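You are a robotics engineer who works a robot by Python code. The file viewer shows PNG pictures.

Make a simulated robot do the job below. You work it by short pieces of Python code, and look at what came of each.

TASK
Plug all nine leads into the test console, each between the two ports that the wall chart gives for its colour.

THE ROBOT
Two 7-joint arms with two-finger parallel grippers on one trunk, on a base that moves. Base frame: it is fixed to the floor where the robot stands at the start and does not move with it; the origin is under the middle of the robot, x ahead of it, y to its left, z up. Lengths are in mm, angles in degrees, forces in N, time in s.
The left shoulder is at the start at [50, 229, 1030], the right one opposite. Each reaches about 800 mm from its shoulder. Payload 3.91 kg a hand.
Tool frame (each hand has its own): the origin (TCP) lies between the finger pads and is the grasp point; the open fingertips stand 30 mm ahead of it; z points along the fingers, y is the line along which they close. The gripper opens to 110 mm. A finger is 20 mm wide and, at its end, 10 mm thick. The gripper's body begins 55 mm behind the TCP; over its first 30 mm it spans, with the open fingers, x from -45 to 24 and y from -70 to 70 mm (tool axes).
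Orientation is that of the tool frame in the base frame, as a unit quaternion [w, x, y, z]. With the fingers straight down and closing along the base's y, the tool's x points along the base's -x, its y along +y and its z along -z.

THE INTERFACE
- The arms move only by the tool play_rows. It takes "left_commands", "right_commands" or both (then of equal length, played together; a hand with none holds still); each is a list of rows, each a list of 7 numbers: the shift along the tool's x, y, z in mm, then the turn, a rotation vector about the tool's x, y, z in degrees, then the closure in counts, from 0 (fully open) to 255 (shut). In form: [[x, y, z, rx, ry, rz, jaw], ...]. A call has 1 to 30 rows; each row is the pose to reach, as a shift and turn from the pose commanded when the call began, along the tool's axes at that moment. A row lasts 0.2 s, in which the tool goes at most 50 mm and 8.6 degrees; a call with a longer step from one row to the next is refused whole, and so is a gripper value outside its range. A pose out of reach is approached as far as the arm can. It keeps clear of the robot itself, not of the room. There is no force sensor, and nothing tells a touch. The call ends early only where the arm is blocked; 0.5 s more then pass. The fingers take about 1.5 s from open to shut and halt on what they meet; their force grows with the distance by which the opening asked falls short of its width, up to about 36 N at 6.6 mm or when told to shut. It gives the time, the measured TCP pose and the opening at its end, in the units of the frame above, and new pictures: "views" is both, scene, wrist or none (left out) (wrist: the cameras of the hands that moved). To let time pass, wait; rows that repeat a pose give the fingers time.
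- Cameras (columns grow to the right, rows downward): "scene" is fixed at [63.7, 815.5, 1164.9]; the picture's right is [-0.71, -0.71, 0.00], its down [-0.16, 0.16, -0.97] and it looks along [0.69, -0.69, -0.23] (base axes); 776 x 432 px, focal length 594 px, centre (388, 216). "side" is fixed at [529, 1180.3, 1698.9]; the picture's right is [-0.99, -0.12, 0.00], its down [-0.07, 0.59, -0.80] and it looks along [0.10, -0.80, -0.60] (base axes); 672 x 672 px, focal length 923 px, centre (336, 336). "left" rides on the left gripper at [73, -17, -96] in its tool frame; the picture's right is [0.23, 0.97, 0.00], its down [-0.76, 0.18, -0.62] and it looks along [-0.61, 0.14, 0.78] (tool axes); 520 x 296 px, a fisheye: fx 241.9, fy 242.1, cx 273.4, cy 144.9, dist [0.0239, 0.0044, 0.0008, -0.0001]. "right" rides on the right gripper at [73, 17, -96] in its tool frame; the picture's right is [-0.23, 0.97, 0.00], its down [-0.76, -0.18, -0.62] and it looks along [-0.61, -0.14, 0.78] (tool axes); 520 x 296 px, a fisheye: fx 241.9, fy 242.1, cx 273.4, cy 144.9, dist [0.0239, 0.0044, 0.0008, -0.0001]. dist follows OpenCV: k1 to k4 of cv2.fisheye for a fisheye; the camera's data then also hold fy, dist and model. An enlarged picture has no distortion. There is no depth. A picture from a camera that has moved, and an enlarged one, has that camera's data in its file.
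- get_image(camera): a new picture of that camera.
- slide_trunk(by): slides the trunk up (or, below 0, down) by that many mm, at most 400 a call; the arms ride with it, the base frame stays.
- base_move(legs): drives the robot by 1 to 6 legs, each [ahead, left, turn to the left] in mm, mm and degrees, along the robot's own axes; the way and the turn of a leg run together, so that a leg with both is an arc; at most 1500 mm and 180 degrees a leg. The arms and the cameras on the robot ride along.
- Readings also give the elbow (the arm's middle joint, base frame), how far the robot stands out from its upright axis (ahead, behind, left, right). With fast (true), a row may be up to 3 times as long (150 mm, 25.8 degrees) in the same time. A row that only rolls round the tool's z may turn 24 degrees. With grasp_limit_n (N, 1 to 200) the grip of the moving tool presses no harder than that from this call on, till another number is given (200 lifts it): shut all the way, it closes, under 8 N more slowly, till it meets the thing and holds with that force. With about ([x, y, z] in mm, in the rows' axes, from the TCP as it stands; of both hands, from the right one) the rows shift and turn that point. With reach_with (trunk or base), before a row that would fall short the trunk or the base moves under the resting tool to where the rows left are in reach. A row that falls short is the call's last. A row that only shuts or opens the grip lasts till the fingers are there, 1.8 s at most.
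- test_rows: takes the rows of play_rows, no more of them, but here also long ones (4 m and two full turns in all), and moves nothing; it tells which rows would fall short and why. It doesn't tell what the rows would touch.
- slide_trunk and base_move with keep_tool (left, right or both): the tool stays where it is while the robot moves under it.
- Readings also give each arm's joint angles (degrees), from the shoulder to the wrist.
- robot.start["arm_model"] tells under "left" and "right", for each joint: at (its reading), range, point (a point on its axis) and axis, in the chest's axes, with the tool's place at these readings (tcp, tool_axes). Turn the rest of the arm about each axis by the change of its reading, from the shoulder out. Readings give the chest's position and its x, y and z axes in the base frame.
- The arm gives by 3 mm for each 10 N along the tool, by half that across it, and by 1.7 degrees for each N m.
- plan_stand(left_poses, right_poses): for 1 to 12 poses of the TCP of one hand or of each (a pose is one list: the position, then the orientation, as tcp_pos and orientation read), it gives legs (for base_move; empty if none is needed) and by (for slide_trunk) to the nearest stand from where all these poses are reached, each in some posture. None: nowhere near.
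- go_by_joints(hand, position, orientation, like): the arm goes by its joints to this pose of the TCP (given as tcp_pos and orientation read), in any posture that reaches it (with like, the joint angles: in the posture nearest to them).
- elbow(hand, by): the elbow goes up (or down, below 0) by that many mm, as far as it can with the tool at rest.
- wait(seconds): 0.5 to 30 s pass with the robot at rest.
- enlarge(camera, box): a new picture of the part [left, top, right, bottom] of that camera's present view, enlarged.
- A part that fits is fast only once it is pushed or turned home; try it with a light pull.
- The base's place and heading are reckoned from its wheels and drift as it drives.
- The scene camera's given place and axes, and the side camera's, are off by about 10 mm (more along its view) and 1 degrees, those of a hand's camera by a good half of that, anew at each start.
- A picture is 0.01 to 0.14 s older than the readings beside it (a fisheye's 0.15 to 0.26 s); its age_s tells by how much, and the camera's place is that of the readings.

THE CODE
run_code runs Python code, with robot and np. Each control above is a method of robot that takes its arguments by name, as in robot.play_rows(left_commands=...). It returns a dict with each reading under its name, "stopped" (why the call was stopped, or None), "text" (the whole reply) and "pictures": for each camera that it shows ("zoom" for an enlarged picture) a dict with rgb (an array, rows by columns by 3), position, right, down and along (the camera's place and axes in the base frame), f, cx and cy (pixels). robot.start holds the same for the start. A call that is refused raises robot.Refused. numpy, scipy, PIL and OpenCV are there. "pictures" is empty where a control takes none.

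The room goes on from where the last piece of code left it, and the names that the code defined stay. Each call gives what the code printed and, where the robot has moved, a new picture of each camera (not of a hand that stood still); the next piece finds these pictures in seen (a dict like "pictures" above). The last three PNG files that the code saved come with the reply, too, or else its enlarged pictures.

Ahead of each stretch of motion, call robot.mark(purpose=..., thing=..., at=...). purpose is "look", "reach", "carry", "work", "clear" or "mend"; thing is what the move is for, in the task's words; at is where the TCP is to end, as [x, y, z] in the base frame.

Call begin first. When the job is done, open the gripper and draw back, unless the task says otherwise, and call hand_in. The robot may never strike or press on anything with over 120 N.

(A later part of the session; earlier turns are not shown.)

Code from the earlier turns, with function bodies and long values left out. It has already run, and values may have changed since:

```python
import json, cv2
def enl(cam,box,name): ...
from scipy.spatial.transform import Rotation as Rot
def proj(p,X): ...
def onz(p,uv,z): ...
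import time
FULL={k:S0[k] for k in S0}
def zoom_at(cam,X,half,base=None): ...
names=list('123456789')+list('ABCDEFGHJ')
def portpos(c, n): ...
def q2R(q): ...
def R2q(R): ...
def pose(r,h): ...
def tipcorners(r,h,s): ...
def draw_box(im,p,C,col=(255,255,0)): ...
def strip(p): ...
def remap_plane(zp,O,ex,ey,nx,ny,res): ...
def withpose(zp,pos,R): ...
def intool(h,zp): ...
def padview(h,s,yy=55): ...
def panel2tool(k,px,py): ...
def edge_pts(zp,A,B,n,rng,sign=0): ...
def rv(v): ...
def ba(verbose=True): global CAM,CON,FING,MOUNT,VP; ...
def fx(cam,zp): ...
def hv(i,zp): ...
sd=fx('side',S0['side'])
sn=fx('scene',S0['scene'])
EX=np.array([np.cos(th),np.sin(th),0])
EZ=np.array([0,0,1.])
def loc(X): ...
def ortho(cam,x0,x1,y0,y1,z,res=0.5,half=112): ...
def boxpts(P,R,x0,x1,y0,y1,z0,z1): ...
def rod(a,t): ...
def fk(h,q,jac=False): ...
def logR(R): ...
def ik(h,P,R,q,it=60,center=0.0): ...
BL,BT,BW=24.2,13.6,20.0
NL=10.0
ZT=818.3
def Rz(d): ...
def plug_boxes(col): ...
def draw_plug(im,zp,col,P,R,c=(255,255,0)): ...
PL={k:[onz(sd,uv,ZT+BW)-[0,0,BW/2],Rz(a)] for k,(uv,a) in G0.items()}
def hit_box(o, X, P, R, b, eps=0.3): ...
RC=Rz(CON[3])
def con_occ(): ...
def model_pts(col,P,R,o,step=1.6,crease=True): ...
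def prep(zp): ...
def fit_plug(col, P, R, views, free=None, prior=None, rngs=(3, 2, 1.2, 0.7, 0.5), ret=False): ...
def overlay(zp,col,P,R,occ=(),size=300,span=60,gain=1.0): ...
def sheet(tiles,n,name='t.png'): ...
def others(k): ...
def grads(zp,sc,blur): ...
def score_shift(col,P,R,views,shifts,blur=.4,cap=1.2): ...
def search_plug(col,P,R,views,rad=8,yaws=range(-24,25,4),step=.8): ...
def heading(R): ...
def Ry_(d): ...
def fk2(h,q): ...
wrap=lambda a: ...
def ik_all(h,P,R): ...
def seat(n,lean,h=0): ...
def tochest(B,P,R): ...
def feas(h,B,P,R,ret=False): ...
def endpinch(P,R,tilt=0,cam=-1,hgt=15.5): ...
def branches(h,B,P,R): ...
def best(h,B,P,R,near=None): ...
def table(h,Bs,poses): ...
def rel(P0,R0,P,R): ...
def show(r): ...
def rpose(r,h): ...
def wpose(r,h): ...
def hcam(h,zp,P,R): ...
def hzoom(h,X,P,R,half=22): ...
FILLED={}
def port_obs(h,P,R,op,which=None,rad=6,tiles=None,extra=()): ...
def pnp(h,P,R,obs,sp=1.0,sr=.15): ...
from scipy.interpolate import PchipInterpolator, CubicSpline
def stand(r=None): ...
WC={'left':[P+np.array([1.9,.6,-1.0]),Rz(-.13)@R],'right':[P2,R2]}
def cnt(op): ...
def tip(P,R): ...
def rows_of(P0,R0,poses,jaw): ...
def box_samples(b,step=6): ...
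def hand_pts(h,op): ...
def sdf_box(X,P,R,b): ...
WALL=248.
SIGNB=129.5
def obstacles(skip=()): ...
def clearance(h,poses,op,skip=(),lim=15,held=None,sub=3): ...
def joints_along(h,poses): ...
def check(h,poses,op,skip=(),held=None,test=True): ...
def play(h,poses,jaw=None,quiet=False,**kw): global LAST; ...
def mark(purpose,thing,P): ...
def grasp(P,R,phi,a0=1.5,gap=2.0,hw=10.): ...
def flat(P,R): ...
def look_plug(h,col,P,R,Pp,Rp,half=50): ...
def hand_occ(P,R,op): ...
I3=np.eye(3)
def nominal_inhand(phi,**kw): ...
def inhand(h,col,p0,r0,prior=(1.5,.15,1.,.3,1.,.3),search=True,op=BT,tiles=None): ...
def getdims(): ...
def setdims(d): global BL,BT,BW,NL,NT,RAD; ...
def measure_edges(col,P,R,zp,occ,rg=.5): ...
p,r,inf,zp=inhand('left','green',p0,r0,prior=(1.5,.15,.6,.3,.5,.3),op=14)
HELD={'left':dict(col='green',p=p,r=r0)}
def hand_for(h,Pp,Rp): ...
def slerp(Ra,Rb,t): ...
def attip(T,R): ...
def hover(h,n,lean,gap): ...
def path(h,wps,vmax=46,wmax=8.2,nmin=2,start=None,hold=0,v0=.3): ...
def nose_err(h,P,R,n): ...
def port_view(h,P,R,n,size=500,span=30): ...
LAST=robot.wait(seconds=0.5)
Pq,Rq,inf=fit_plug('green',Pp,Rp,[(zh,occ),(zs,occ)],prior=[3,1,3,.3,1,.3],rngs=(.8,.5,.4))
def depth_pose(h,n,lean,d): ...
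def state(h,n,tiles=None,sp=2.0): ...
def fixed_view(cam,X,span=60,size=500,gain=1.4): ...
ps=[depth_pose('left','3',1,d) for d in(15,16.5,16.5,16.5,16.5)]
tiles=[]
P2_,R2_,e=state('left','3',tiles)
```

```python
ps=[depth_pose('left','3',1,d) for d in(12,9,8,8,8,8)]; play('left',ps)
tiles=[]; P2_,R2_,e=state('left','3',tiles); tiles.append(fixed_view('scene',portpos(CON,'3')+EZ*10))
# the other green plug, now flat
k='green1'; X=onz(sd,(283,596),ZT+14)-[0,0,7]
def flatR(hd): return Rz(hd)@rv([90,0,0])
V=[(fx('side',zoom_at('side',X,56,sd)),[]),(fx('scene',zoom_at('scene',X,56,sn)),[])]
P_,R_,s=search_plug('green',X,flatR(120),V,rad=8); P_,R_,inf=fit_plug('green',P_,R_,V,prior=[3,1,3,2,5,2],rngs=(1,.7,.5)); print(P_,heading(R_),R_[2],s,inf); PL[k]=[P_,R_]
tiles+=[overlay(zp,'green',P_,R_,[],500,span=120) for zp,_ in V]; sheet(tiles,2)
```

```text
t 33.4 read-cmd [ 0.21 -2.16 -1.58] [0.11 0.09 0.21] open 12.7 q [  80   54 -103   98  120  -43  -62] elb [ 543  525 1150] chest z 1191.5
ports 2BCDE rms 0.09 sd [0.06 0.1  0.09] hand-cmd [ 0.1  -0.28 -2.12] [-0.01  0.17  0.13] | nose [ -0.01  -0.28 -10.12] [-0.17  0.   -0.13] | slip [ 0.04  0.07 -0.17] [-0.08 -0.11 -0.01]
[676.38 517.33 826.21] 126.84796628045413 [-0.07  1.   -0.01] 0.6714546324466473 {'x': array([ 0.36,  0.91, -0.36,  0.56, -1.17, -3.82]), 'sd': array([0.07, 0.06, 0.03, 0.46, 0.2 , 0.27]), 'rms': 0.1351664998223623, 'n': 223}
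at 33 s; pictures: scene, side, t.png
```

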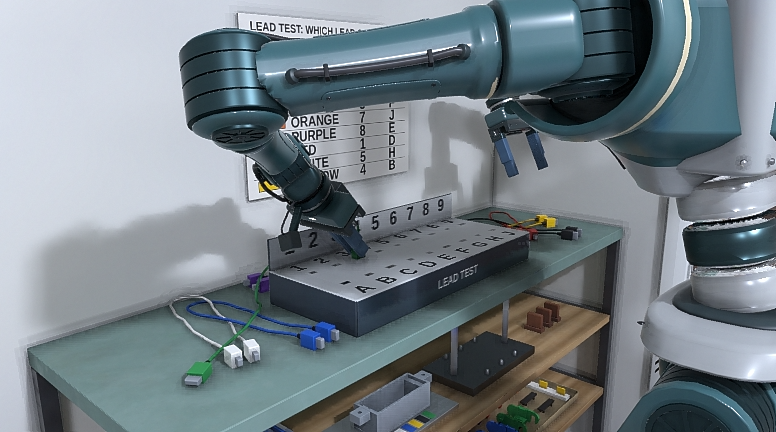

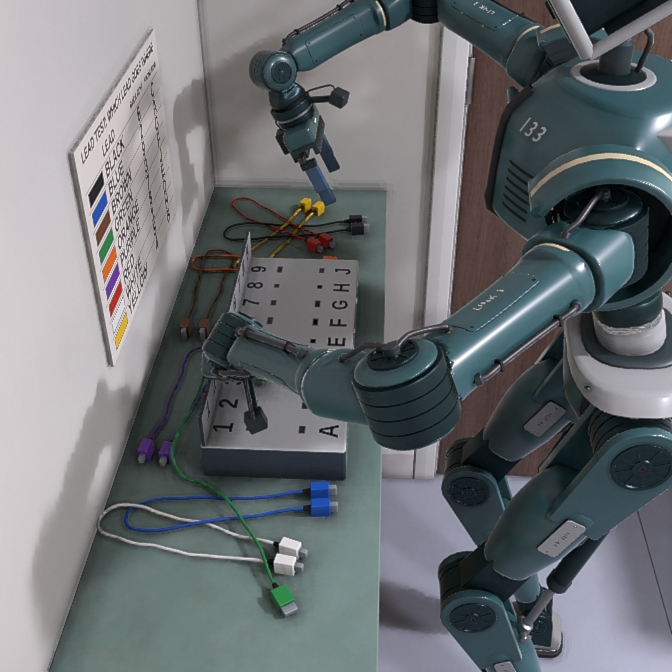

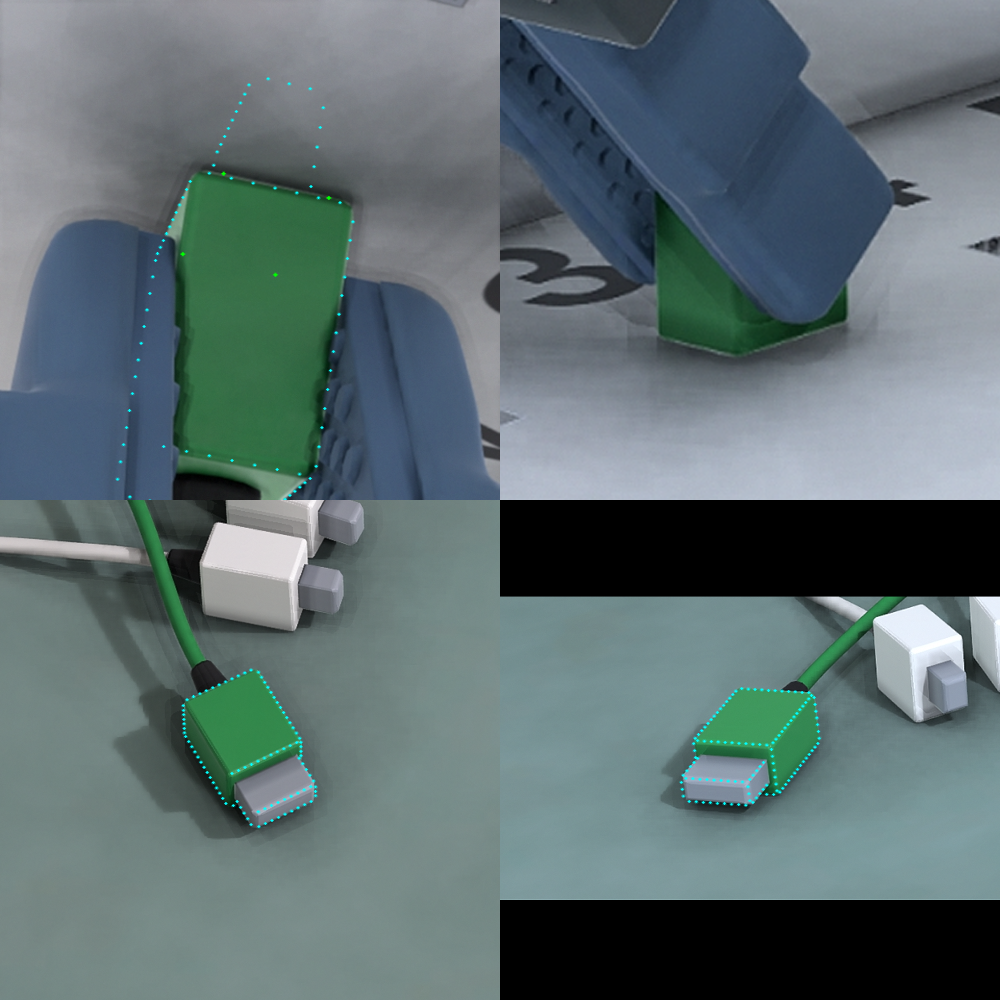

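```python
def upframe(P,R,z=None):
    """grasp frame (a, side, up) of a lying plug and its half height"""
    isflat=abs(R[2,1])>abs(R[2,2]); a=R[:,0]; up=(R[:,1]*np.sign(R[2,1])) if isflat else R[:,2]*np.sign(R[2,2])
    s=np.cross(EZ,a); s/=np.linalg.norm(s); return np.stack([a,s,np.cross(a,s)],1),(BT/2 if isflat else 10.),isflat
def plan_grasp(k,phi,a0=1.5,gap=2.0):
    P,R=PL[k]; F,hw,isflat=upframe(P,R); G=grasp(P,F,phi,a0,gap,hw)
    Rm=F@rv([90,0,0]) if isflat else F
    return G,dict(col=k[:-1],p=G[1].T@(P-G[0]),r=G[1].T@Rm,w=BW if isflat else BT,phi=phi)
def lean_for(H,n,dirv):
    return max((1,-1),key=lambda l:-(seat(n,l)[1]@H['r'].T)[:,2]@dirv)
def hand_at(H,n,lean,d):
    Pp,Rp=seat(n,lean,NL-d); R=Rp@H['r'].T; return Pp-R@H['p'],R
B=stand(); print(B)
for phi in(35,40,45,50):
    G,H=plan_grasp('green1',phi); l=lean_for(H,'F',-EX); S=hand_at(H,'F',l,10)
    print(phi,best('left',B,*G),clearance('left',[G],28,('green1',))); print('   ',best('left',B,*S),clearance('left',[S],20))
```

```text
(np.float64(300.3266247794514), np.float64(56.2529199755402), -0.19, np.float64(1191.5))
35 (np.float64(26.35072634768524), array([  85.68,   61.19, -117.18,   91.77,   75.86,  -88.65,  -17.85]), array([ 515.79,  547.59, 1169.95])) {('finger', 'table'): (3.4, 0), ('finger', 'white1'): (6.3, 0)}
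    (np.float64(23.654631299754698), array([  7.94,   0.65, -60.8 , 115.26, -41.38, -90.39,  54.94]), array([403.53, 271.  , 885.64])) {('finger', 'console'): (2.3, 0)}
40 (np.float64(24.157992842096036), array([  87.11,   57.04, -121.25,   89.38,   77.03,  -90.84,  -16.33]), array([ 534.15,  535.29, 1171.92])) {('finger', 'table'): (3.3, 0), ('finger', 'white1'): (4.5, 0)}
    (np.float64(21.28247328337062), array([  7.99,  -1.72, -57.83, 115.82, -37.29, -93.43,  50.93]), array([404.57, 258.69, 886.63])) {('finger', 'console'): (2.8, 0)}
45 (np.float64(22.029158870812722), array([  87.75,   52.86, -124.74,   86.67,   78.39,  -92.97,  -15.16]), array([ 551.53,  521.63, 1172.23])) {('finger', 'table'): (3.3, 0), ('finger', 'white1'): (2.7, 0)}
    (np.float64(22.516110936055753), array([  90.53,   -0.48, -120.91,  115.9 ,   39.82,  -91.  ,  132.59]), array([ 660.94,  264.28, 1184.11])) {('finger', 'console'): (3.4, 0)}
50 (np.float64(19.14302442508506), array([  87.77,   48.69, -127.86,   83.66,   79.91,  -95.05,  -14.37]), array([ 567.7 ,  506.79, 1170.79])) {('finger', 'table'): (3.2, 0), ('finger', 'white1'): (0.9, 0)}
    (np.float64(25.16243980237627), array([  90.4 ,    2.16, -117.89,  115.5 ,   43.7 ,  -88.  ,  128.3 ]), array([ 661.57,  278.09, 1184.3 ])) {('finger', 'console'): (4.1, 0)}
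at 33 s; pictures: none, as the robot has not moved
```

```python
G,Hn=plan_grasp('green1',44,gap=1.2); l=lean_for(Hn,'F',-EX); S=hand_at(Hn,'F',l,-7)
p_,r_=tochest(B,*S); Q,E,m=ik_all('left',p_,r_); k=(Q[:,5]<0); print(np.c_[Q[k],E[k]+[B[0],B[1],B[3]],m[k]][::3].round())
P,R=depth_pose('left','3',1,10); d=R[:,2]
pre=(G[0]+EZ*22-G[1][:,2]*8,G[1])
wps=[(P-d*40,R),attip([715,400,965],slerp(R,G[1],.55)),attip(tip(*pre)+[6,-10,32],slerp(R,G[1],.97)),pre]
FILLED['3']='green'
ps1=path('left',wps,start=(P,R),hold=2); check('left',ps1,24,('3',),test=False)
wps2=[attip(tip(*G)+[2,-3,45],slerp(G[1],S[1],.03)),attip([665,330,1010],slerp(G[1],S[1],.5)),attip(tip(*S)+[-15,25,60],slerp(G[1],S[1],.97)),S]
ps2=path('left',wps2,start=G,hold=2); print(np.degrees(np.linalg.norm(logR(G[1].T@S[1]))),np.degrees(np.linalg.norm(logR(G[1].T@R))))
check('left',ps1+[G]+ps2,24,('3','green1'))
```

```text
[[ -11.  -23.  -43.  117.  -50.  -80.   26.  311.  153.  913.    0.]
 [  -4.  -15.  -47.  117.  -45.  -88.   33.  346.  188.  896.    8.]
 [   4.   -9.  -52.  117.  -39.  -95.   41.  385.  222.  889.   14.]
 [  13.   -3.  -57.  117.  -31. -101.   49.  428.  252.  893.   14.]
 [  21.    2.  -64.  117.  -23. -106.   59.  471.  278.  906.    9.]
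 [  31.    6.  -71.  117.  -14. -109.   69.  514.  298.  928.    6.]
 [  40.    9.  -79.  117.   -5. -111.   80.  554.  312.  959.    4.]
 [  51.   10.  -87.  117.    5. -111.   91.  590.  319.  996.    4.]
 [  61.   10.  -95.  117.   15. -109.  102.  619.  318. 1040.    6.]
 [  71.    8. -103.  117.   24. -105.  112.  642.  310. 1086.   10.]
 [  81.    5. -111.  117.   32. -100.  122.  655.  295. 1134.   15.]
 [  90.    1. -118.  117.   39.  -94.  130.  661.  274. 1182.   21.]
 [  99.   -4. -124.  117.   45.  -87.  138.  657.  247. 1226.   19.]
 [ 107.  -10. -129.  117.   51.  -80.  145.  644.  216. 1266.   13.]
 [ 114.  -17. -134.  117.   55.  -71.  151.  622.  182. 1300.    6.]]
18 rows; ik: min margin 18, max step 8, end [  93   54 -126   90   80  -95  -15], none at []
  clear: {('finger', 'green1'): (15.0, 17)}
100.10287644614199 87.4848021404799
39 rows; ik: min margin 4, max step 17, end [  93    0 -120  117   41  -92  133], none at []
  clear: {('finger', 'white1'): (3.4, 18), ('finger', 'table'): (2.5, 18)}
  test: every row is in reach
at 33 s; pictures: scene, side
```

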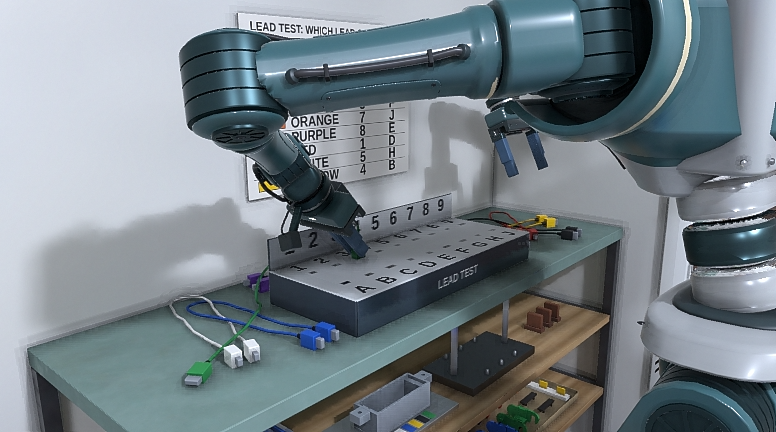

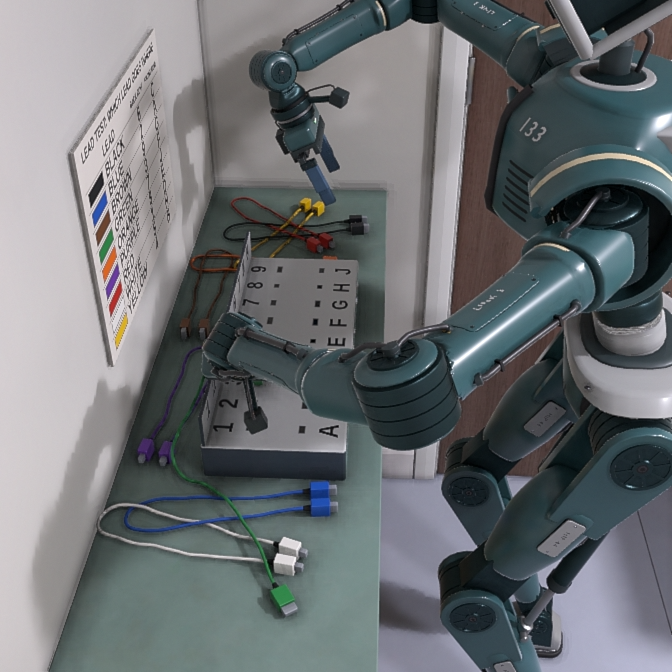

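```python
def release(h,n,wps,op=22,op2=None,hold=2,nxt=None,**kw):
    col=HELD[h]['col']; P,R=WC[h]; FILLED[n]=col
    ps=path(h,wps,hold=hold,**kw); mark('clear',col+' lead',wps[0][0])
    ok=play(h,[(P,R)],cnt(op),quiet=True); del HELD[h]
    if nxt: mark(*nxt)
    jw=[cnt(op)]*len(ps)
    if op2 is not None: jw=[cnt(op)]*4+[cnt(op2)]*(len(ps)-4)
    return play(h,ps,jw)
def see_plug(h,k,tiles=None,fixed=('side','scene'),rad=4,yaws=(0,)):
    """the plug's pose as the hand camera sees it (with the hand at its commanded pose)"""
    P,R=WC[h]; col=k[:-1]; op=LAST[h+'_opening']; zp=hzoom(h,PL[k][0],P,R,46); occ=others(k)+con_occ()+hand_occ(P,R,op)
    p,r,s=search_plug(col,*PL[k],[(zp,occ)],rad=rad,yaws=yaws,step=.4)
    isflat=abs(r[2,1])>.7; pr=[3,.5,3,.5,3,.5] if isflat else [3,3,.5,.5,.5,3]
    p,r,inf=fit_plug(col,p,r,[(zp,occ)],prior=pr,rngs=(.8,.5,.4))
    print(k,'seen-known',p-PL[k][0],'yaw %.1f'%wrap(heading(r)-heading(PL[k][1])),'score %.2f rms %.2f n %d'%(s,inf['rms'],inf['n']))
    if tiles is not None: tiles.append(overlay(zp,col,p,r,occ,450,span=60,gain=110/max(40,np.median(zp['rgb']))))
    return p,r
G,Hn=plan_grasp('green1',46,gap=1.2); pre=(G[0]+EZ*20-G[1][:,2]*8,G[1]); P,R=WC['left']
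wps=[(P-R[:,2]*40,R),attip([715,400,965],slerp(R,G[1],.55)),attip(tip(*pre)+[6,-10,32],slerp(R,G[1],.97)),pre]
release('left','3',wps,op2=27,nxt=('reach','green lead',G[0]))
tiles=[]; p,r=see_plug('left','green1',tiles); sheet(tiles,1)
```

```text
t 37.7 read-cmd [-0.27 -2.02 -0.14] [-0.09 -0.02 -0.02] open 27.0 q [  91   52 -126   88   80  -96  -15] elb [ 553  522 1187] chest z 1196.5
green1 seen-known [-0.22  0.82 -0.16] yaw -0.1 score 0.96 rms 0.08 n 60
at 38 s; pictures: scene, left, side, t.png
```

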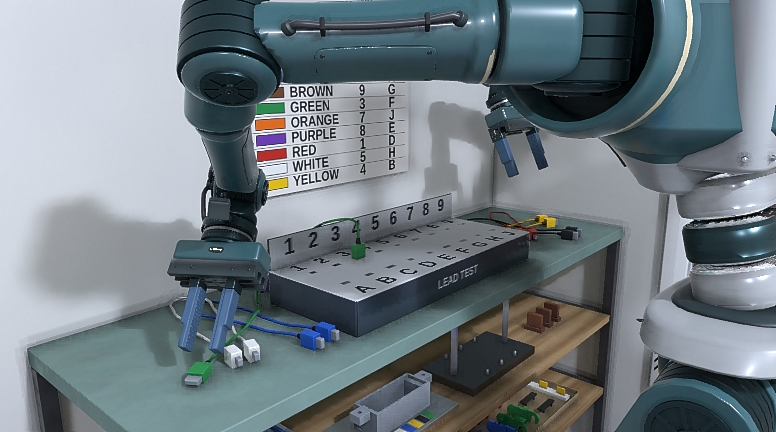

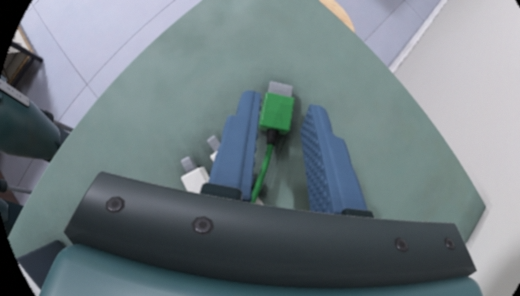

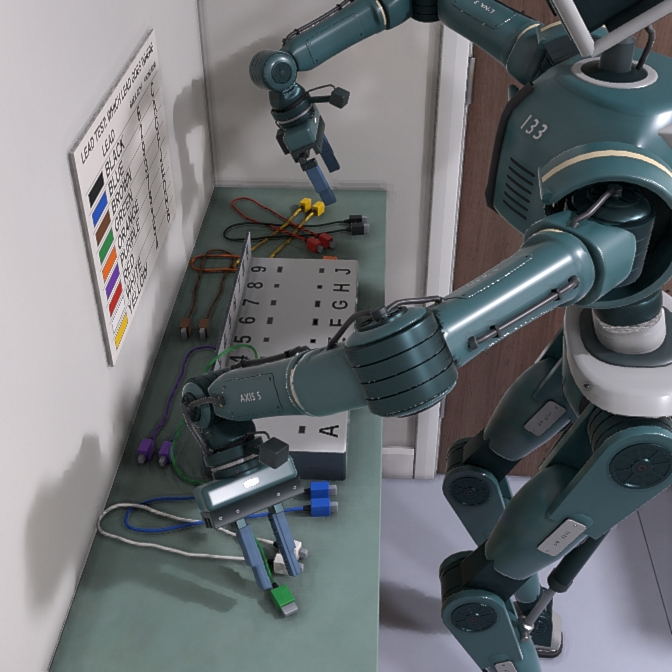

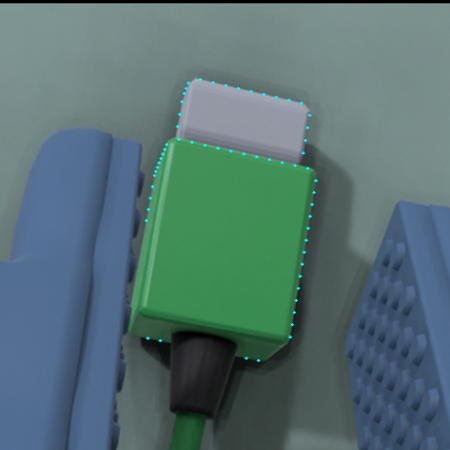

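```python
A=enl('scene',[180,195,400,400],'a'); B_=enl('side',[130,320,300,490],'b')
# cable length from the white and blue leads in the first side picture
for pts in ([(301,612),(260,613),(200,617),(150,618),(115,615),(100,608),(96,598),(101,586),(120,580),(150,579),(200,583),(245,591),(296,590)],):
    X=np.array([onz(sd,p,ZT+3) for p in pts]); print(np.linalg.norm(np.diff(X,axis=0),axis=1).sum())
import os; print(os.cpu_count())
```

```text
500.3137301954144
2
at 38 s; pictures: a.png, b.png
```

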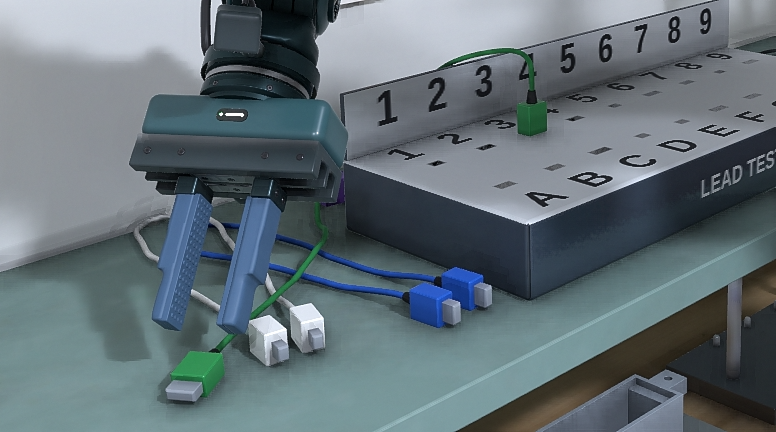

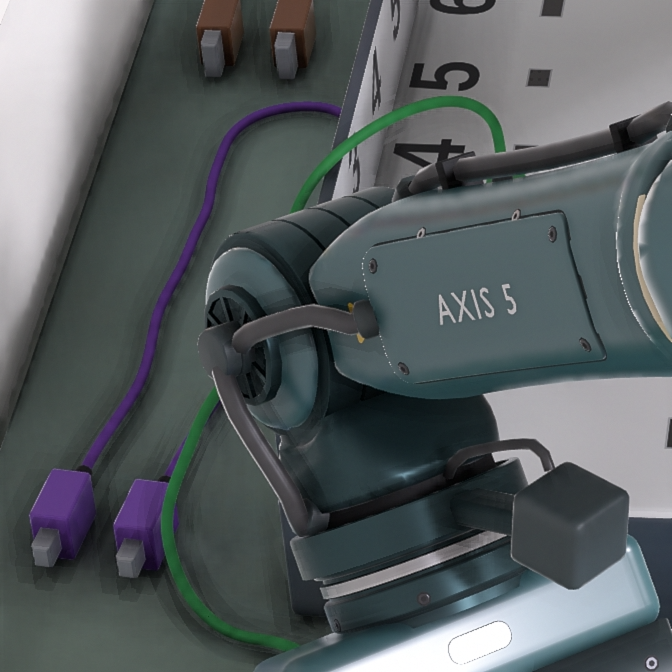

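```python
CL=502.; NN=64; SEG=CL/(NN-1); LG=30.; MU=.7
def resample(X,n=NN):
    X=np.array(X,float); s=np.r_[0,np.cumsum(np.linalg.norm(np.diff(X,axis=0),axis=1))]; f=CubicSpline(s,X,bc_type='natural'); Y=f(np.linspace(0,s[-1],600))
    s=np.r_[0,np.cumsum(np.linalg.norm(np.diff(Y,axis=0),axis=1))]; return np.stack([np.interp(np.linspace(0,s[-1],n),s,Y[:,i]) for i in range(3)],1),s[-1]
def boot(P,R): return np.array([P-R[:,0]*(BL/2+9.5-SEG),P-R[:,0]*(BL/2+9.5)])
def W2L(X): return (X-CON[:3])@RC
def L2W(X): return np.array(X)@RC.T+CON[:3]
def simulate(X0,ends,T,hand=None,boxes=None,dt=.001,rec=None,free0=False):
    """X0 (B,N,3) console frame, with a ghost node inside each boot; ends(t)->(B,2,3),(B,2,3); hand(t)->(P (B,3),R (B,3,3)) console frame"""
    X=X0.copy(); V=np.zeros_like(X); B,N,_=X.shape; kb=9810*LG**3/SEG**4
    bx=[(-105,260,-800,335,-100,ZT-CON[2]),(-60,130,-431,38,-80,0),(122,SIGNB,-431,38,-10,50),(WALL,400,-1000,1000,-500,900)]+list(boxes or [])
    bx=np.array(bx,float); C=(bx[:,0::2]+bx[:,1::2])/2; Hh=(bx[:,1::2]-bx[:,0::2])/2
    hb=np.array([(-10,10,7,19,-55,30),(-10,10,-19,-7,-55,30),(-24,24,-55,55,-108,-55),(-46,-23,-25,25,-105,-66),(-36,36,-36,36,-220,-105)],float); hC=(hb[:,0::2]+hb[:,1::2])/2; hH=(hb[:,1::2]-hb[:,0::2])/2
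    w=np.ones(N); w[-2:]=0
    if free0: w[:4]=.15
    else: w[:2]=0
    def push(Y,C,Hh):
        d=Y[:,:,None]-C; q=np.abs(d)-Hh; qp=np.maximum(q,0); out=np.sqrt((qp*qp).sum(-1)); mx=q.max(-1); pen=2.2-out-np.minimum(mx,0)
        n=np.where((out>1e-9)[...,None],qp/np.maximum(out,1e-9)[...,None],q==mx[...,None])*np.sign(d); return (np.maximum(pen,0)[...,None]*n).sum(2)
    sets=[(slice(k,N-1,2),slice(k+1,N,2)) for k in(0,1)]; W=[(w[a]/np.maximum(w[a]+w[b],1e-9),w[b]/np.maximum(w[a]+w[b],1e-9)) for a,b in sets]
    frames=[]
    for it in range(int(T/dt)):
        t=it*dt; K=X[:,:-2]-2*X[:,1:-1]+X[:,2:]; K=K+.0012*(V[:,:-2]-2*V[:,1:-1]+V[:,2:]); A=np.zeros_like(X)
        if free0: K[:,:3]*=2.0
        A[:,:-2]-=K; A[:,1:-1]+=2*K; A[:,2:]-=K; A*=kb*w[:,None]; A[...,2]-=9810
        V=(V+A*dt)*(1-3*dt); Y=X+V*dt
        if it%10==0:
            e0,e1=ends(t+.01); d0=(e0-X[:,:2])/10; d1=(e1-X[:,-2:])/10
            if hand: hp,hR=hand(t)
        if not free0: Y[:,:2]=X[:,:2]+d0
        Y[:,-2:]=X[:,-2:]+d1
        for _ in range(2):
            for (a,b),(wa,wb) in zip(sets,W):
                d=Y[:,b]-Y[:,a]; L=np.sqrt((d*d).sum(-1,keepdims=True)); c=d*(1-SEG/L); Y[:,a]+=c*wa[:,None]; Y[:,b]-=c*wb[:,None]
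        dn=push(Y,C,Hh); m=np.sqrt((dn*dn).sum(-1,keepdims=True)); n=dn/np.maximum(m,1e-12); mv=Y-X; tg=mv-(mv*n).sum(-1,keepdims=True)*n
        corr=dn-tg*np.minimum(1,MU*m/np.maximum(np.sqrt((tg*tg).sum(-1,keepdims=True)),1e-12))
        if hand and it%2==0: corr=corr+np.clip(push((Y-hp[:,None])@hR,hC,hH),-.5,.5)@hR.transpose(0,2,1)
        Y+=corr*(w>0)[:,None]; V=(Y-X)/dt; X=Y
        if rec and it%rec==0: frames.append(X.copy())
    return (X,frames) if rec else X
def plug_boxes_local(skip=()):
    out=[]
    for n in FILLED:
        if n in skip: continue
        c=W2L(portpos(CON,n)); out+=[(c[0]-7,c[0]+7,c[1]-10,c[1]+10,-5,24)]
    return out
def sim_paths(Xw,fixed,H,paths,settle=.8,free0=False):
    """Xw: world points from the other boot's end to the held boot's end; paths: lists of hand poses (first = present)"""
    Y,L=resample(Xw); g0=Y[0]+(Y[0]-Y[1]); g1=Y[-1]+(Y[-1]-Y[-2]); Y=np.vstack([g0,Y,g1])
    if free0: Y=np.vstack([g0+2*(Y[0]-Y[1]),g0+(Y[0]-Y[1]),Y])
    B=len(paths); n=max(len(p) for p in paths); X0=np.repeat(W2L(Y)[None],B,0); F=[]
    for p in paths:
        p=list(p)+[p[-1]]*(n-len(p)); tt=np.arange(n)*.2; q=Rot.from_matrix([a[1] for a in p]).as_quat()
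        for i in range(1,n):
            if q[i]@q[i-1]<0: q[i]*=-1
        F.append(np.c_[[a[0] for a in p],q])
    f=PchipInterpolator(tt,np.array(F),axis=1); t0=.3
    def hand(t):
        v=f(np.clip(t-t0,0,tt[-1])); return W2L(v[:,:3]),RC.T@Rot.from_quat(v[:,3:]).as_matrix()
    bt=boot(H['p'],H['r'])[::-1]; e0=X0[:,:2] if free0 else np.repeat(W2L(boot(*fixed))[None],B,0)
    def ends(t):
        P,R=hand(t); return e0,P[:,None]+bt@R.transpose(0,2,1)
    X,fr=simulate(X0,ends,t0+tt[-1]+settle,hand,plug_boxes_local(),rec=500,free0=free0)
    return X,fr,L
def draw_top(curves,cols=None,size=1.1,name='t.png',n=2,titles=None):
    tiles=[]
    for i,cs in enumerate(curves):
        im=np.full((int(480*size),int(900*size),3),235,np.uint8); yc=getattr(draw_top,'y0',330); px=lambda p:(int((yc-p[1])*size),int((260-p[0])*size))
        for b,c in(((-105,248,-795,335),(170,200,185)),((-60,130,-431,38),(250,250,250)),((122,130,-431,38),(90,90,90))): cv2.rectangle(im,px((b[0],b[2])),px((b[1],b[3])),c,-1)
        for nm in names:
            c=W2L(portpos(CON,nm)); cv2.rectangle(im,px(c[:2]-[7,10]),px(c[:2]+[7,10]),(200,0,0) if nm in FILLED else(0,0,0),1); cv2.putText(im,nm,px(c[:2]+[-22,5]),0,.4,(0,0,0),1)
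        for k in PL: cv2.circle(im,px(W2L(PL[k][0])),7,(120,60,160),1)
        for j,X in enumerate(cs):
            last=j==len(cs)-1
            for a,b in zip(X[:-1],X[1:]):
                z=a[2]; col=((255,0,0) if -5<z<12 else (0,150,0) if z>=12 else (0,0,255)) if last else (190,190,190)
                cv2.line(im,px(a),px(b),col,3 if last else 1,cv2.LINE_AA)
        if titles: cv2.putText(im,titles[i],(10,int(470*size)),0,.6,(0,0,0),1)
        tiles.append(im)
    sheet(tiles,n,name)
G,Hn=plan_grasp('green1',46,gap=1.2)
Xg=[boot(*seat('3',1))[1],L2W([78,-95,62]),L2W([126,-75,54]),L2W([150,-55,0]),L2W([165,-10,-42]),L2W([160,40,-50]),onz(sd,(205,472),ZT+3),onz(sd,(232,502),ZT+7),onz(sd,(255,540),ZT+8),boot(*PL['green1'])[1]]
l=lean_for(Hn,'F',-EX); S=hand_at(Hn,'F',l,-7); Sf=hand_at(Hn,'F',l,10)
def via(pts,ts,R0,R1): return [attip(p,slerp(R0,R1,t)) for p,t in zip(pts,ts)]
T0,T1=tip(*G),tip(*S)
cands=[via([T0+[2,-3,45],[665,330,1010],T1+[-15,25,60]],[.03,.5,.97],G[1],S[1]),
 via([T0+[2,-3,45],[620,400,1040],[590,200,1060],[610,40,1020],T1+[-20,0,40]],[.02,.15,.4,.7,.97],G[1],S[1]),
 via([T0+[2,-3,45],[650,380,1080],[630,150,1200],[620,20,1130],T1+[-30,0,60]],[.02,.15,.4,.7,.97],G[1],S[1]),
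 via([T0+[2,-3,45],[600,420,1000],[560,200,1000],[580,0,1000],[620,-90,980],T1+[-20,-20,40]],[.02,.1,.3,.55,.8,.97],G[1],S[1])]
t0=time.time(); PS=[[G]+path('left',c+[S],start=G)+[Sf] for c in cands]
X,fr,L=sim_paths(Xg,seat('3',1),Hn,PS); print(L,time.time()-t0,[len(p) for p in PS])
draw_top([[f[i] for f in fr]+[X[i]] for i in range(len(PS))],size=.8)
```

```text
525.0250571474296 2.6217641830444336 [20, 24, 27, 27]
at 38 s; pictures: t.png
```

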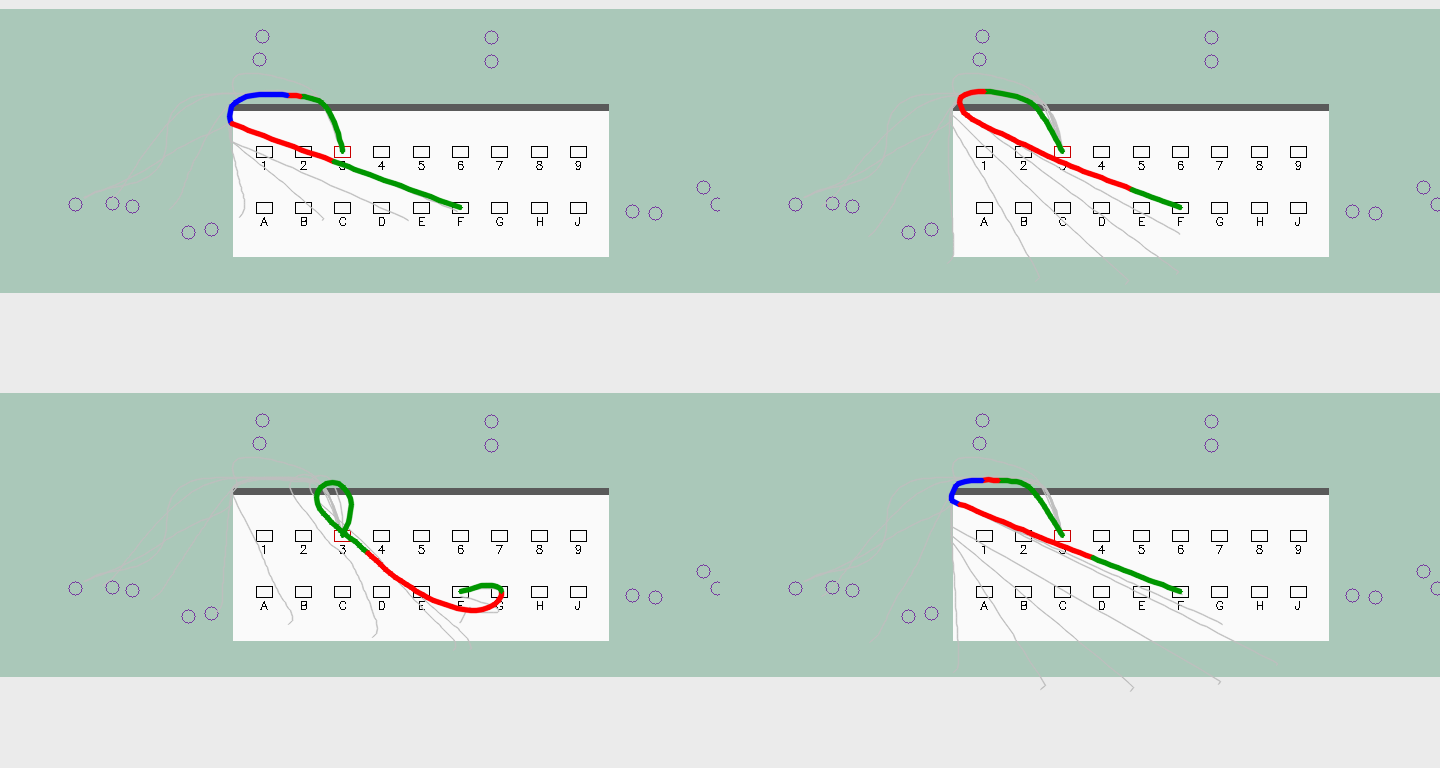

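```python
def lay_cost(X,fr,target,slot=True,care=None):
    B=len(X); c=np.zeros(B); det=[[] for _ in range(B)]
    Xd=np.concatenate([X,(X[:,1:]+X[:,:-1])/2],1)
    for n in names:
        if n in FILLED or n==target or (care is not None and n not in care): continue
        p=W2L(portpos(CON,n)); q=np.maximum(np.abs(Xd[...,:2]-p[:2])-[7,10],0); d=np.sqrt((q*q).sum(-1))
        wz=np.clip((55-Xd[...,2])/35,0.12,1)*(Xd[...,2]>-3); v=(np.clip(1-d/12,0,1)*wz).max(1); c+=v
        for i in np.where(v>.3)[0]: det[i].append(n)
    if slot: c+=((X[...,0]>131)&(X[...,1]<60)&(X[...,1]>-470)).any(1)*1.5
    st=np.max([np.linalg.norm(np.diff(f,axis=1),axis=2).sum(1) for f in fr],0)/(SEG*(X.shape[1]-1))-1
    c+=np.clip(st-.025,0,None)*100
    return c,det,st
def body_clear(h,ps):
    # torso about 150 mm ahead of the chest's origin, +-170 wide
    B=stand(); m=1e9
    for P,R in ps:
        for X,rad in((P-190*R[:,2],60),(P-80*R[:,2],62),(P+R@[85,0,-108],25),(P+20*R[:,2],25)):
            m=min(m,sdf_box(X[None],np.array([B[0],B[1],B[3]]),I3,(-150,150,-190,190,-600,450))[0]-rad)
    return m
def reach_ok(h,ps,mm=6): 
    B=stand(); return min(best(h,B,*p)[0] for p in ps[::2])>=mm
rng=np.random.default_rng(0)
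def lay_search(h,G,S,Sf,H,Xw,fixed,target,gen,n=40,params=((30,.7),),free0=False,top=4,slot=True,wlen=.03,care=None,maxrows=34,tries=2000):
    global LG,MU
    PS=[];CS=[]
    for _ in range(tries):
        c=gen(); 
        if body_clear(h,c)<25 or not reach_ok(h,[c[i//2] for i in range(2*len(c))]): continue
        ps=path(h,c+[S],start=G)
        if len(ps)<=maxrows and body_clear(h,ps)>20 and reach_ok(h,ps): PS.append([G]+ps+[Sf]); CS.append(c)
        if len(PS)>=n: break
    tot=np.array([len(p)*wlen for p in PS]); res=[]
    for LG,MU in params:
        X,fr,L=sim_paths(Xw,fixed,H,PS,free0=free0); c,det,st=lay_cost(X,fr,target,slot,care); tot+=c/len(params); res.append((X,fr,det,st))
    LG,MU=30,.7; o=np.argsort(tot)[:top]
    for i in o: print('%.2f'%tot[i],len(PS[i]),[(''.join(r[2][i]),round(float(r[3][i]),3)) for r in res],[np.round(tip(*w)).astype(int).tolist() for w in CS[i]])
    draw_top([[f[i] for f in r[1]]+[r[0][i]] for i in o for r in res],size=.62 if len(params)>2 else .8,n=max(2,len(params)))
    return [CS[i] for i in o]
U=lambda a,b: rng.uniform(a,b)
def gen():
    t=np.sort([U(.02,.3),U(.15,.6),U(.4,.9)])
    return via([T0+[2,-3,45],[U(580,720),U(300,480),U(1020,1200)],[U(540,680),U(50,300),U(1000,1220)],[U(560,660),U(-80,140),U(940,1100)],T1+[U(-40,-5),U(-20,20),U(15,40)]],[.02,*t,.97],G[1],S[1])
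t0=time.time(); C=lay_search('left',G,S,Sf,Hn,Xg,seat('3',1),'F',gen,n=50,params=((28,.8),(35,.45))); print(time.time()-t0)
```

```text
3.79 31 [('', 0.043), ('', 0.043)] [[677, 516, 873], [673, 429, 1066], [654, 278, 1200], [626, 18, 949], [697, 49, 923]]
3.89 31 [('DG', 0.043), ('4E', 0.043)] [[677, 516, 873], [657, 411, 1166], [621, 100, 1213], [590, 80, 1050], [695, 47, 926]]
4.06 32 [('2AG', 0.043), ('', 0.043)] [[677, 516, 873], [598, 457, 1186], [665, 104, 1113], [604, 52, 1000], [696, 34, 938]]
4.13 28 [('4G', 0.043), ('', 0.043)] [[677, 516, 873], [698, 325, 1155], [606, 131, 1162], [645, -9, 965], [697, 54, 924]]
53.5784809589386
at 38 s; pictures: t.png
```

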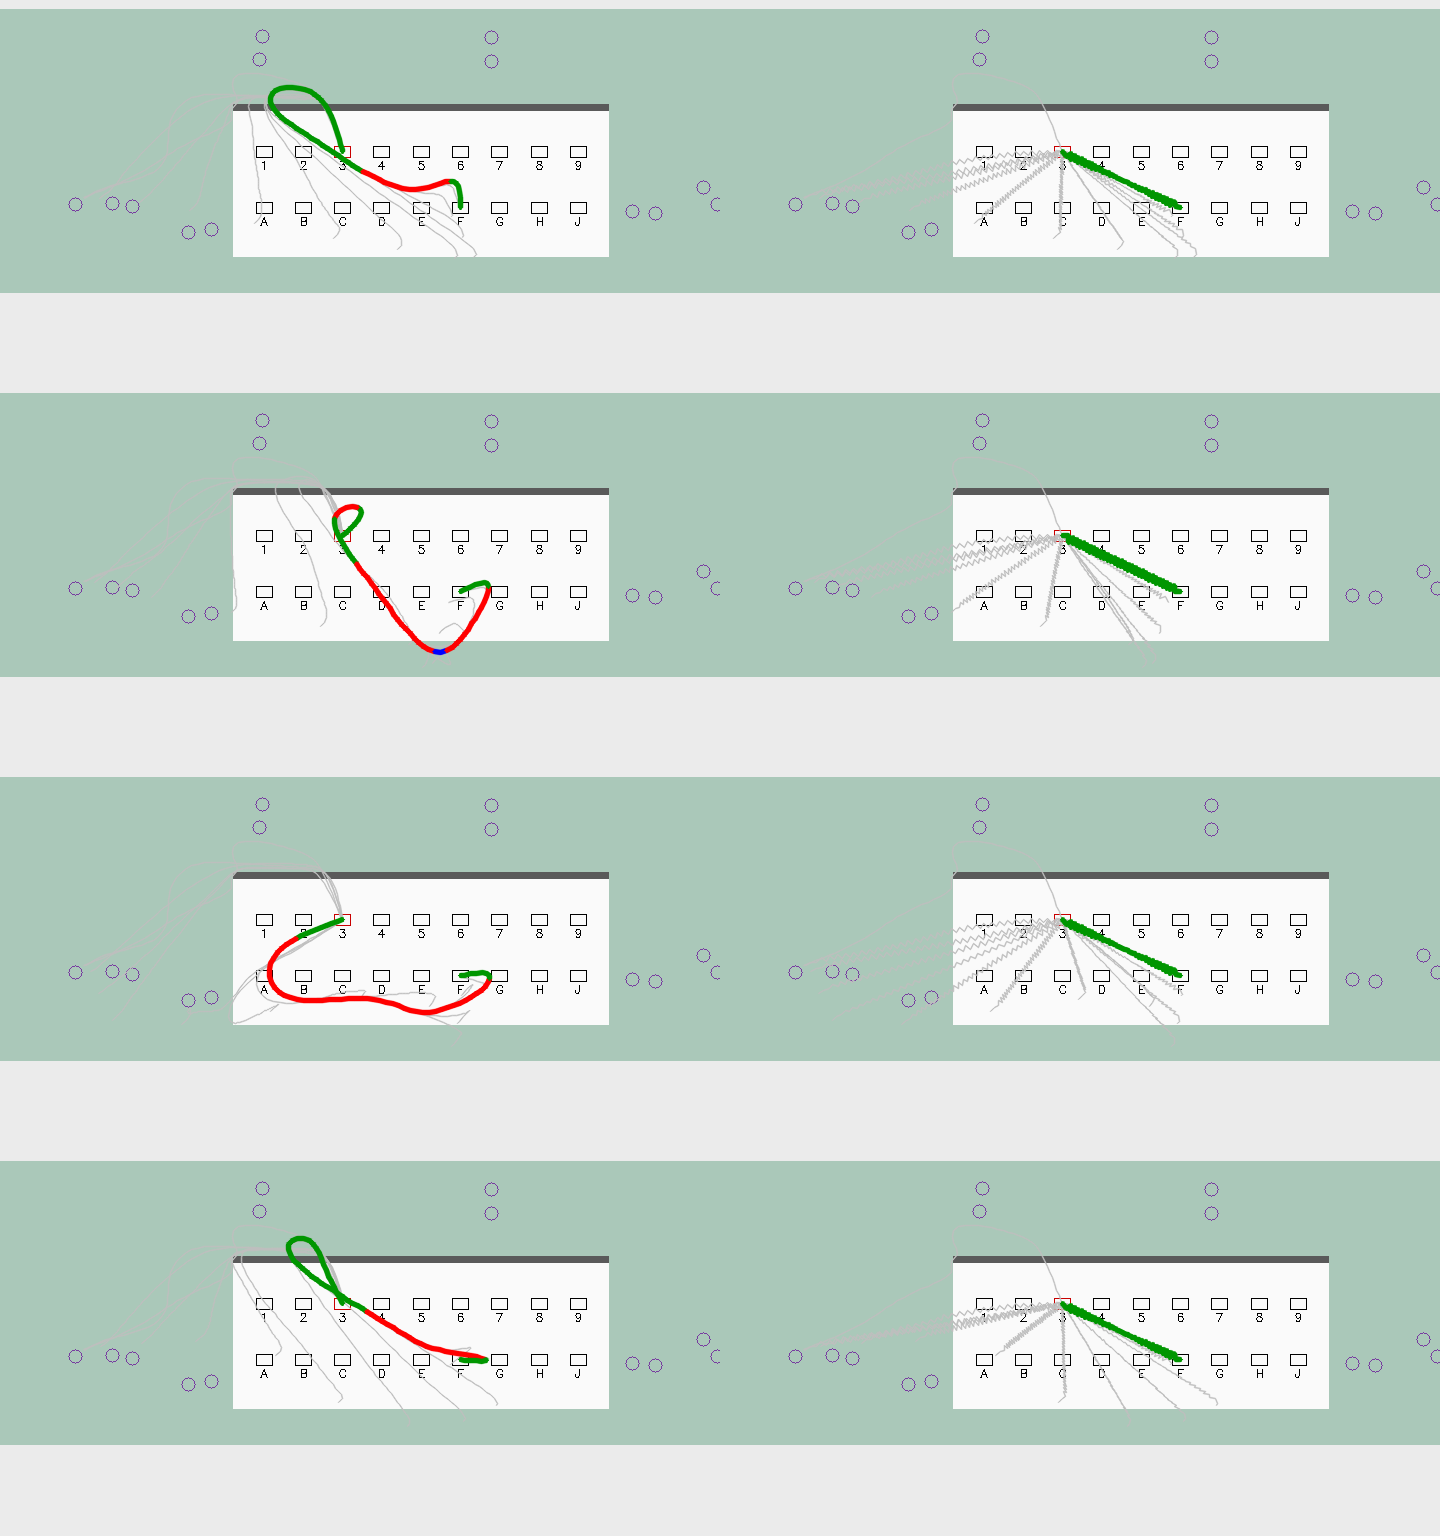

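```python
import inspect
src_sim='''
def simulate(X0,ends,T,hand=None,boxes=None,dt=.001,rec=None,free0=False):
    X=X0.astype(np.float32); V=np.zeros_like(X); B,N,_=X.shape; kb=np.float32(9810*LG**3/SEG**4)
    bx=[(-105,260,-800,335,-100,ZT-CON[2]),(-60,130,-431,38,-80,0),(122,SIGNB,-431,38,-10,50),(WALL,400,-1000,1000,-500,900)]+list(boxes or [])
    bx=np.array(bx,np.float32); C=(bx[:,0::2]+bx[:,1::2])/2; Hh=(bx[:,1::2]-bx[:,0::2])/2
    hb=np.array([(-10,10,7,19,-55,30),(-10,10,-19,-7,-55,30),(-24,24,-55,55,-108,-55),(-46,-23,-25,25,-105,-66),(-36,36,-36,36,-220,-105)],np.float32); hC=(hb[:,0::2]+hb[:,1::2])/2; hH=(hb[:,1::2]-hb[:,0::2])/2
    w=np.ones(N,np.float32); w[-2:]=0
    if free0: w[:4]=.3
    else: w[:2]=0
    def planes(Y,C,Hh):
        d=Y[:,:,None]-C; q=np.abs(d)-Hh; qp=np.maximum(q,0); out=np.sqrt((qp*qp).sum(-1)); mx=q.max(-1); sd=out+np.minimum(mx,0)
        n=np.where((out>1e-6)[...,None],qp/np.maximum(out,1e-6)[...,None],q==mx[...,None])*np.sign(d)
        i=np.argsort(sd,-1)[...,:2]; return np.take_along_axis(n,i[...,None],2).astype(np.float32),np.take_along_axis(sd,i,2)
    sets=[(slice(k,N-1,2),slice(k+1,N,2)) for k in(0,1)]; W=[((w[a]/np.maximum(w[a]+w[b],1e-9))[:,None],(w[b]/np.maximum(w[a]+w[b],1e-9))[:,None]) for a,b in sets]
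    frames=[]; dot=lambda a,b:np.einsum('...i,...i->...',a,b); fr_=(w>0)[:,None]
    for it in range(int(T/dt)):
        t=it*dt; Q=X+.0003*V; K=Q[:,:-2]-2*Q[:,1:-1]+Q[:,2:]; A=np.zeros_like(X)
        A[:,:-2]-=K; A[:,1:-1]+=2*K; A[:,2:]-=K; A*=kb*w[:,None]; A[...,2]-=9810
        V=(V+A*dt)*(1-4*dt); Y=X+V*dt
        if it%10==0:
            e0,e1=ends(t+.01); d0=(e0-X[:,:2])/10; d1=(e1-X[:,-2:])/10
            if hand: hp,hR=hand(t)
        if it%5==0:
            n,sd=planes(X,C,Hh)
            if hand:
                n2,s2=planes(((X-hp[:,None])@hR).astype(np.float32),hC,hH); n=np.concatenate([n,(n2[:,:,0]@hR.transpose(0,2,1))[:,:,None]],2).astype(np.float32); sd=np.concatenate([sd,np.maximum(s2[...,:1],1.2)],2)
            off=dot(n,X[:,:,None])-sd+2.2
        if not free0: Y[:,:2]=X[:,:2]+d0
        Y[:,-2:]=X[:,-2:]+d1
        for _ in range(2):
            for (a,b),(wa,wb) in zip(sets,W):
                d=Y[:,b]-Y[:,a]; c=d*(1-SEG/np.sqrt(dot(d,d)))[...,None]; Y[:,a]+=c*wa; Y[:,b]-=c*wb
        pen=np.maximum(off-dot(n,Y[:,:,None]),0); dn=np.einsum('bnk,bnki->bni',pen,n); m=np.sqrt(dot(dn,dn))[...,None]; nn=dn/np.maximum(m,1e-9); mv=Y-X; tg=mv-dot(mv,nn)[...,None]*nn
        ms=np.minimum(m,pen[...,:2].sum(-1,keepdims=True))
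        Y+=(dn-tg*np.minimum(1,MU*ms/np.maximum(np.sqrt(dot(tg,tg))[...,None],1e-9)))*fr_; V=(Y-X)/dt; X=Y
        if rec and it%rec==rec-1: frames.append(X.copy())
    return (X,frames) if rec else X
'''
exec(src_sim)
t0=time.time(); C=lay_search('left',G,S,Sf,Hn,Xg,seat('3',1),'F',gen,n=60,params=((28,.7),(34,.4))); print(time.time()-t0)
```

```text
2.39 30 [('4EH', 0.021), ('EH', 0.019)] [[677, 516, 873], [667, 386, 1179], [623, 52, 1213], [628, -62, 1019], [691, 36, 925]]
2.65 25 [('2', 0.016), ('2', 0.016)] [[677, 516, 873], [681, 376, 1088], [615, 256, 1172], [638, 101, 1085], [687, 39, 919]]
2.83 28 [('E', 0.015), ('', 0.015)] [[677, 516, 873], [689, 474, 1054], [666, 252, 1205], [613, 74, 1078], [685, 41, 920]]
3.01 29 [('', 0.027), ('4', 0.02)] [[677, 516, 873], [642, 373, 1176], [578, 107, 1078], [642, 54, 1033], [687, 20, 930]]
26.535654306411743
at 38 s; pictures: t.png
```

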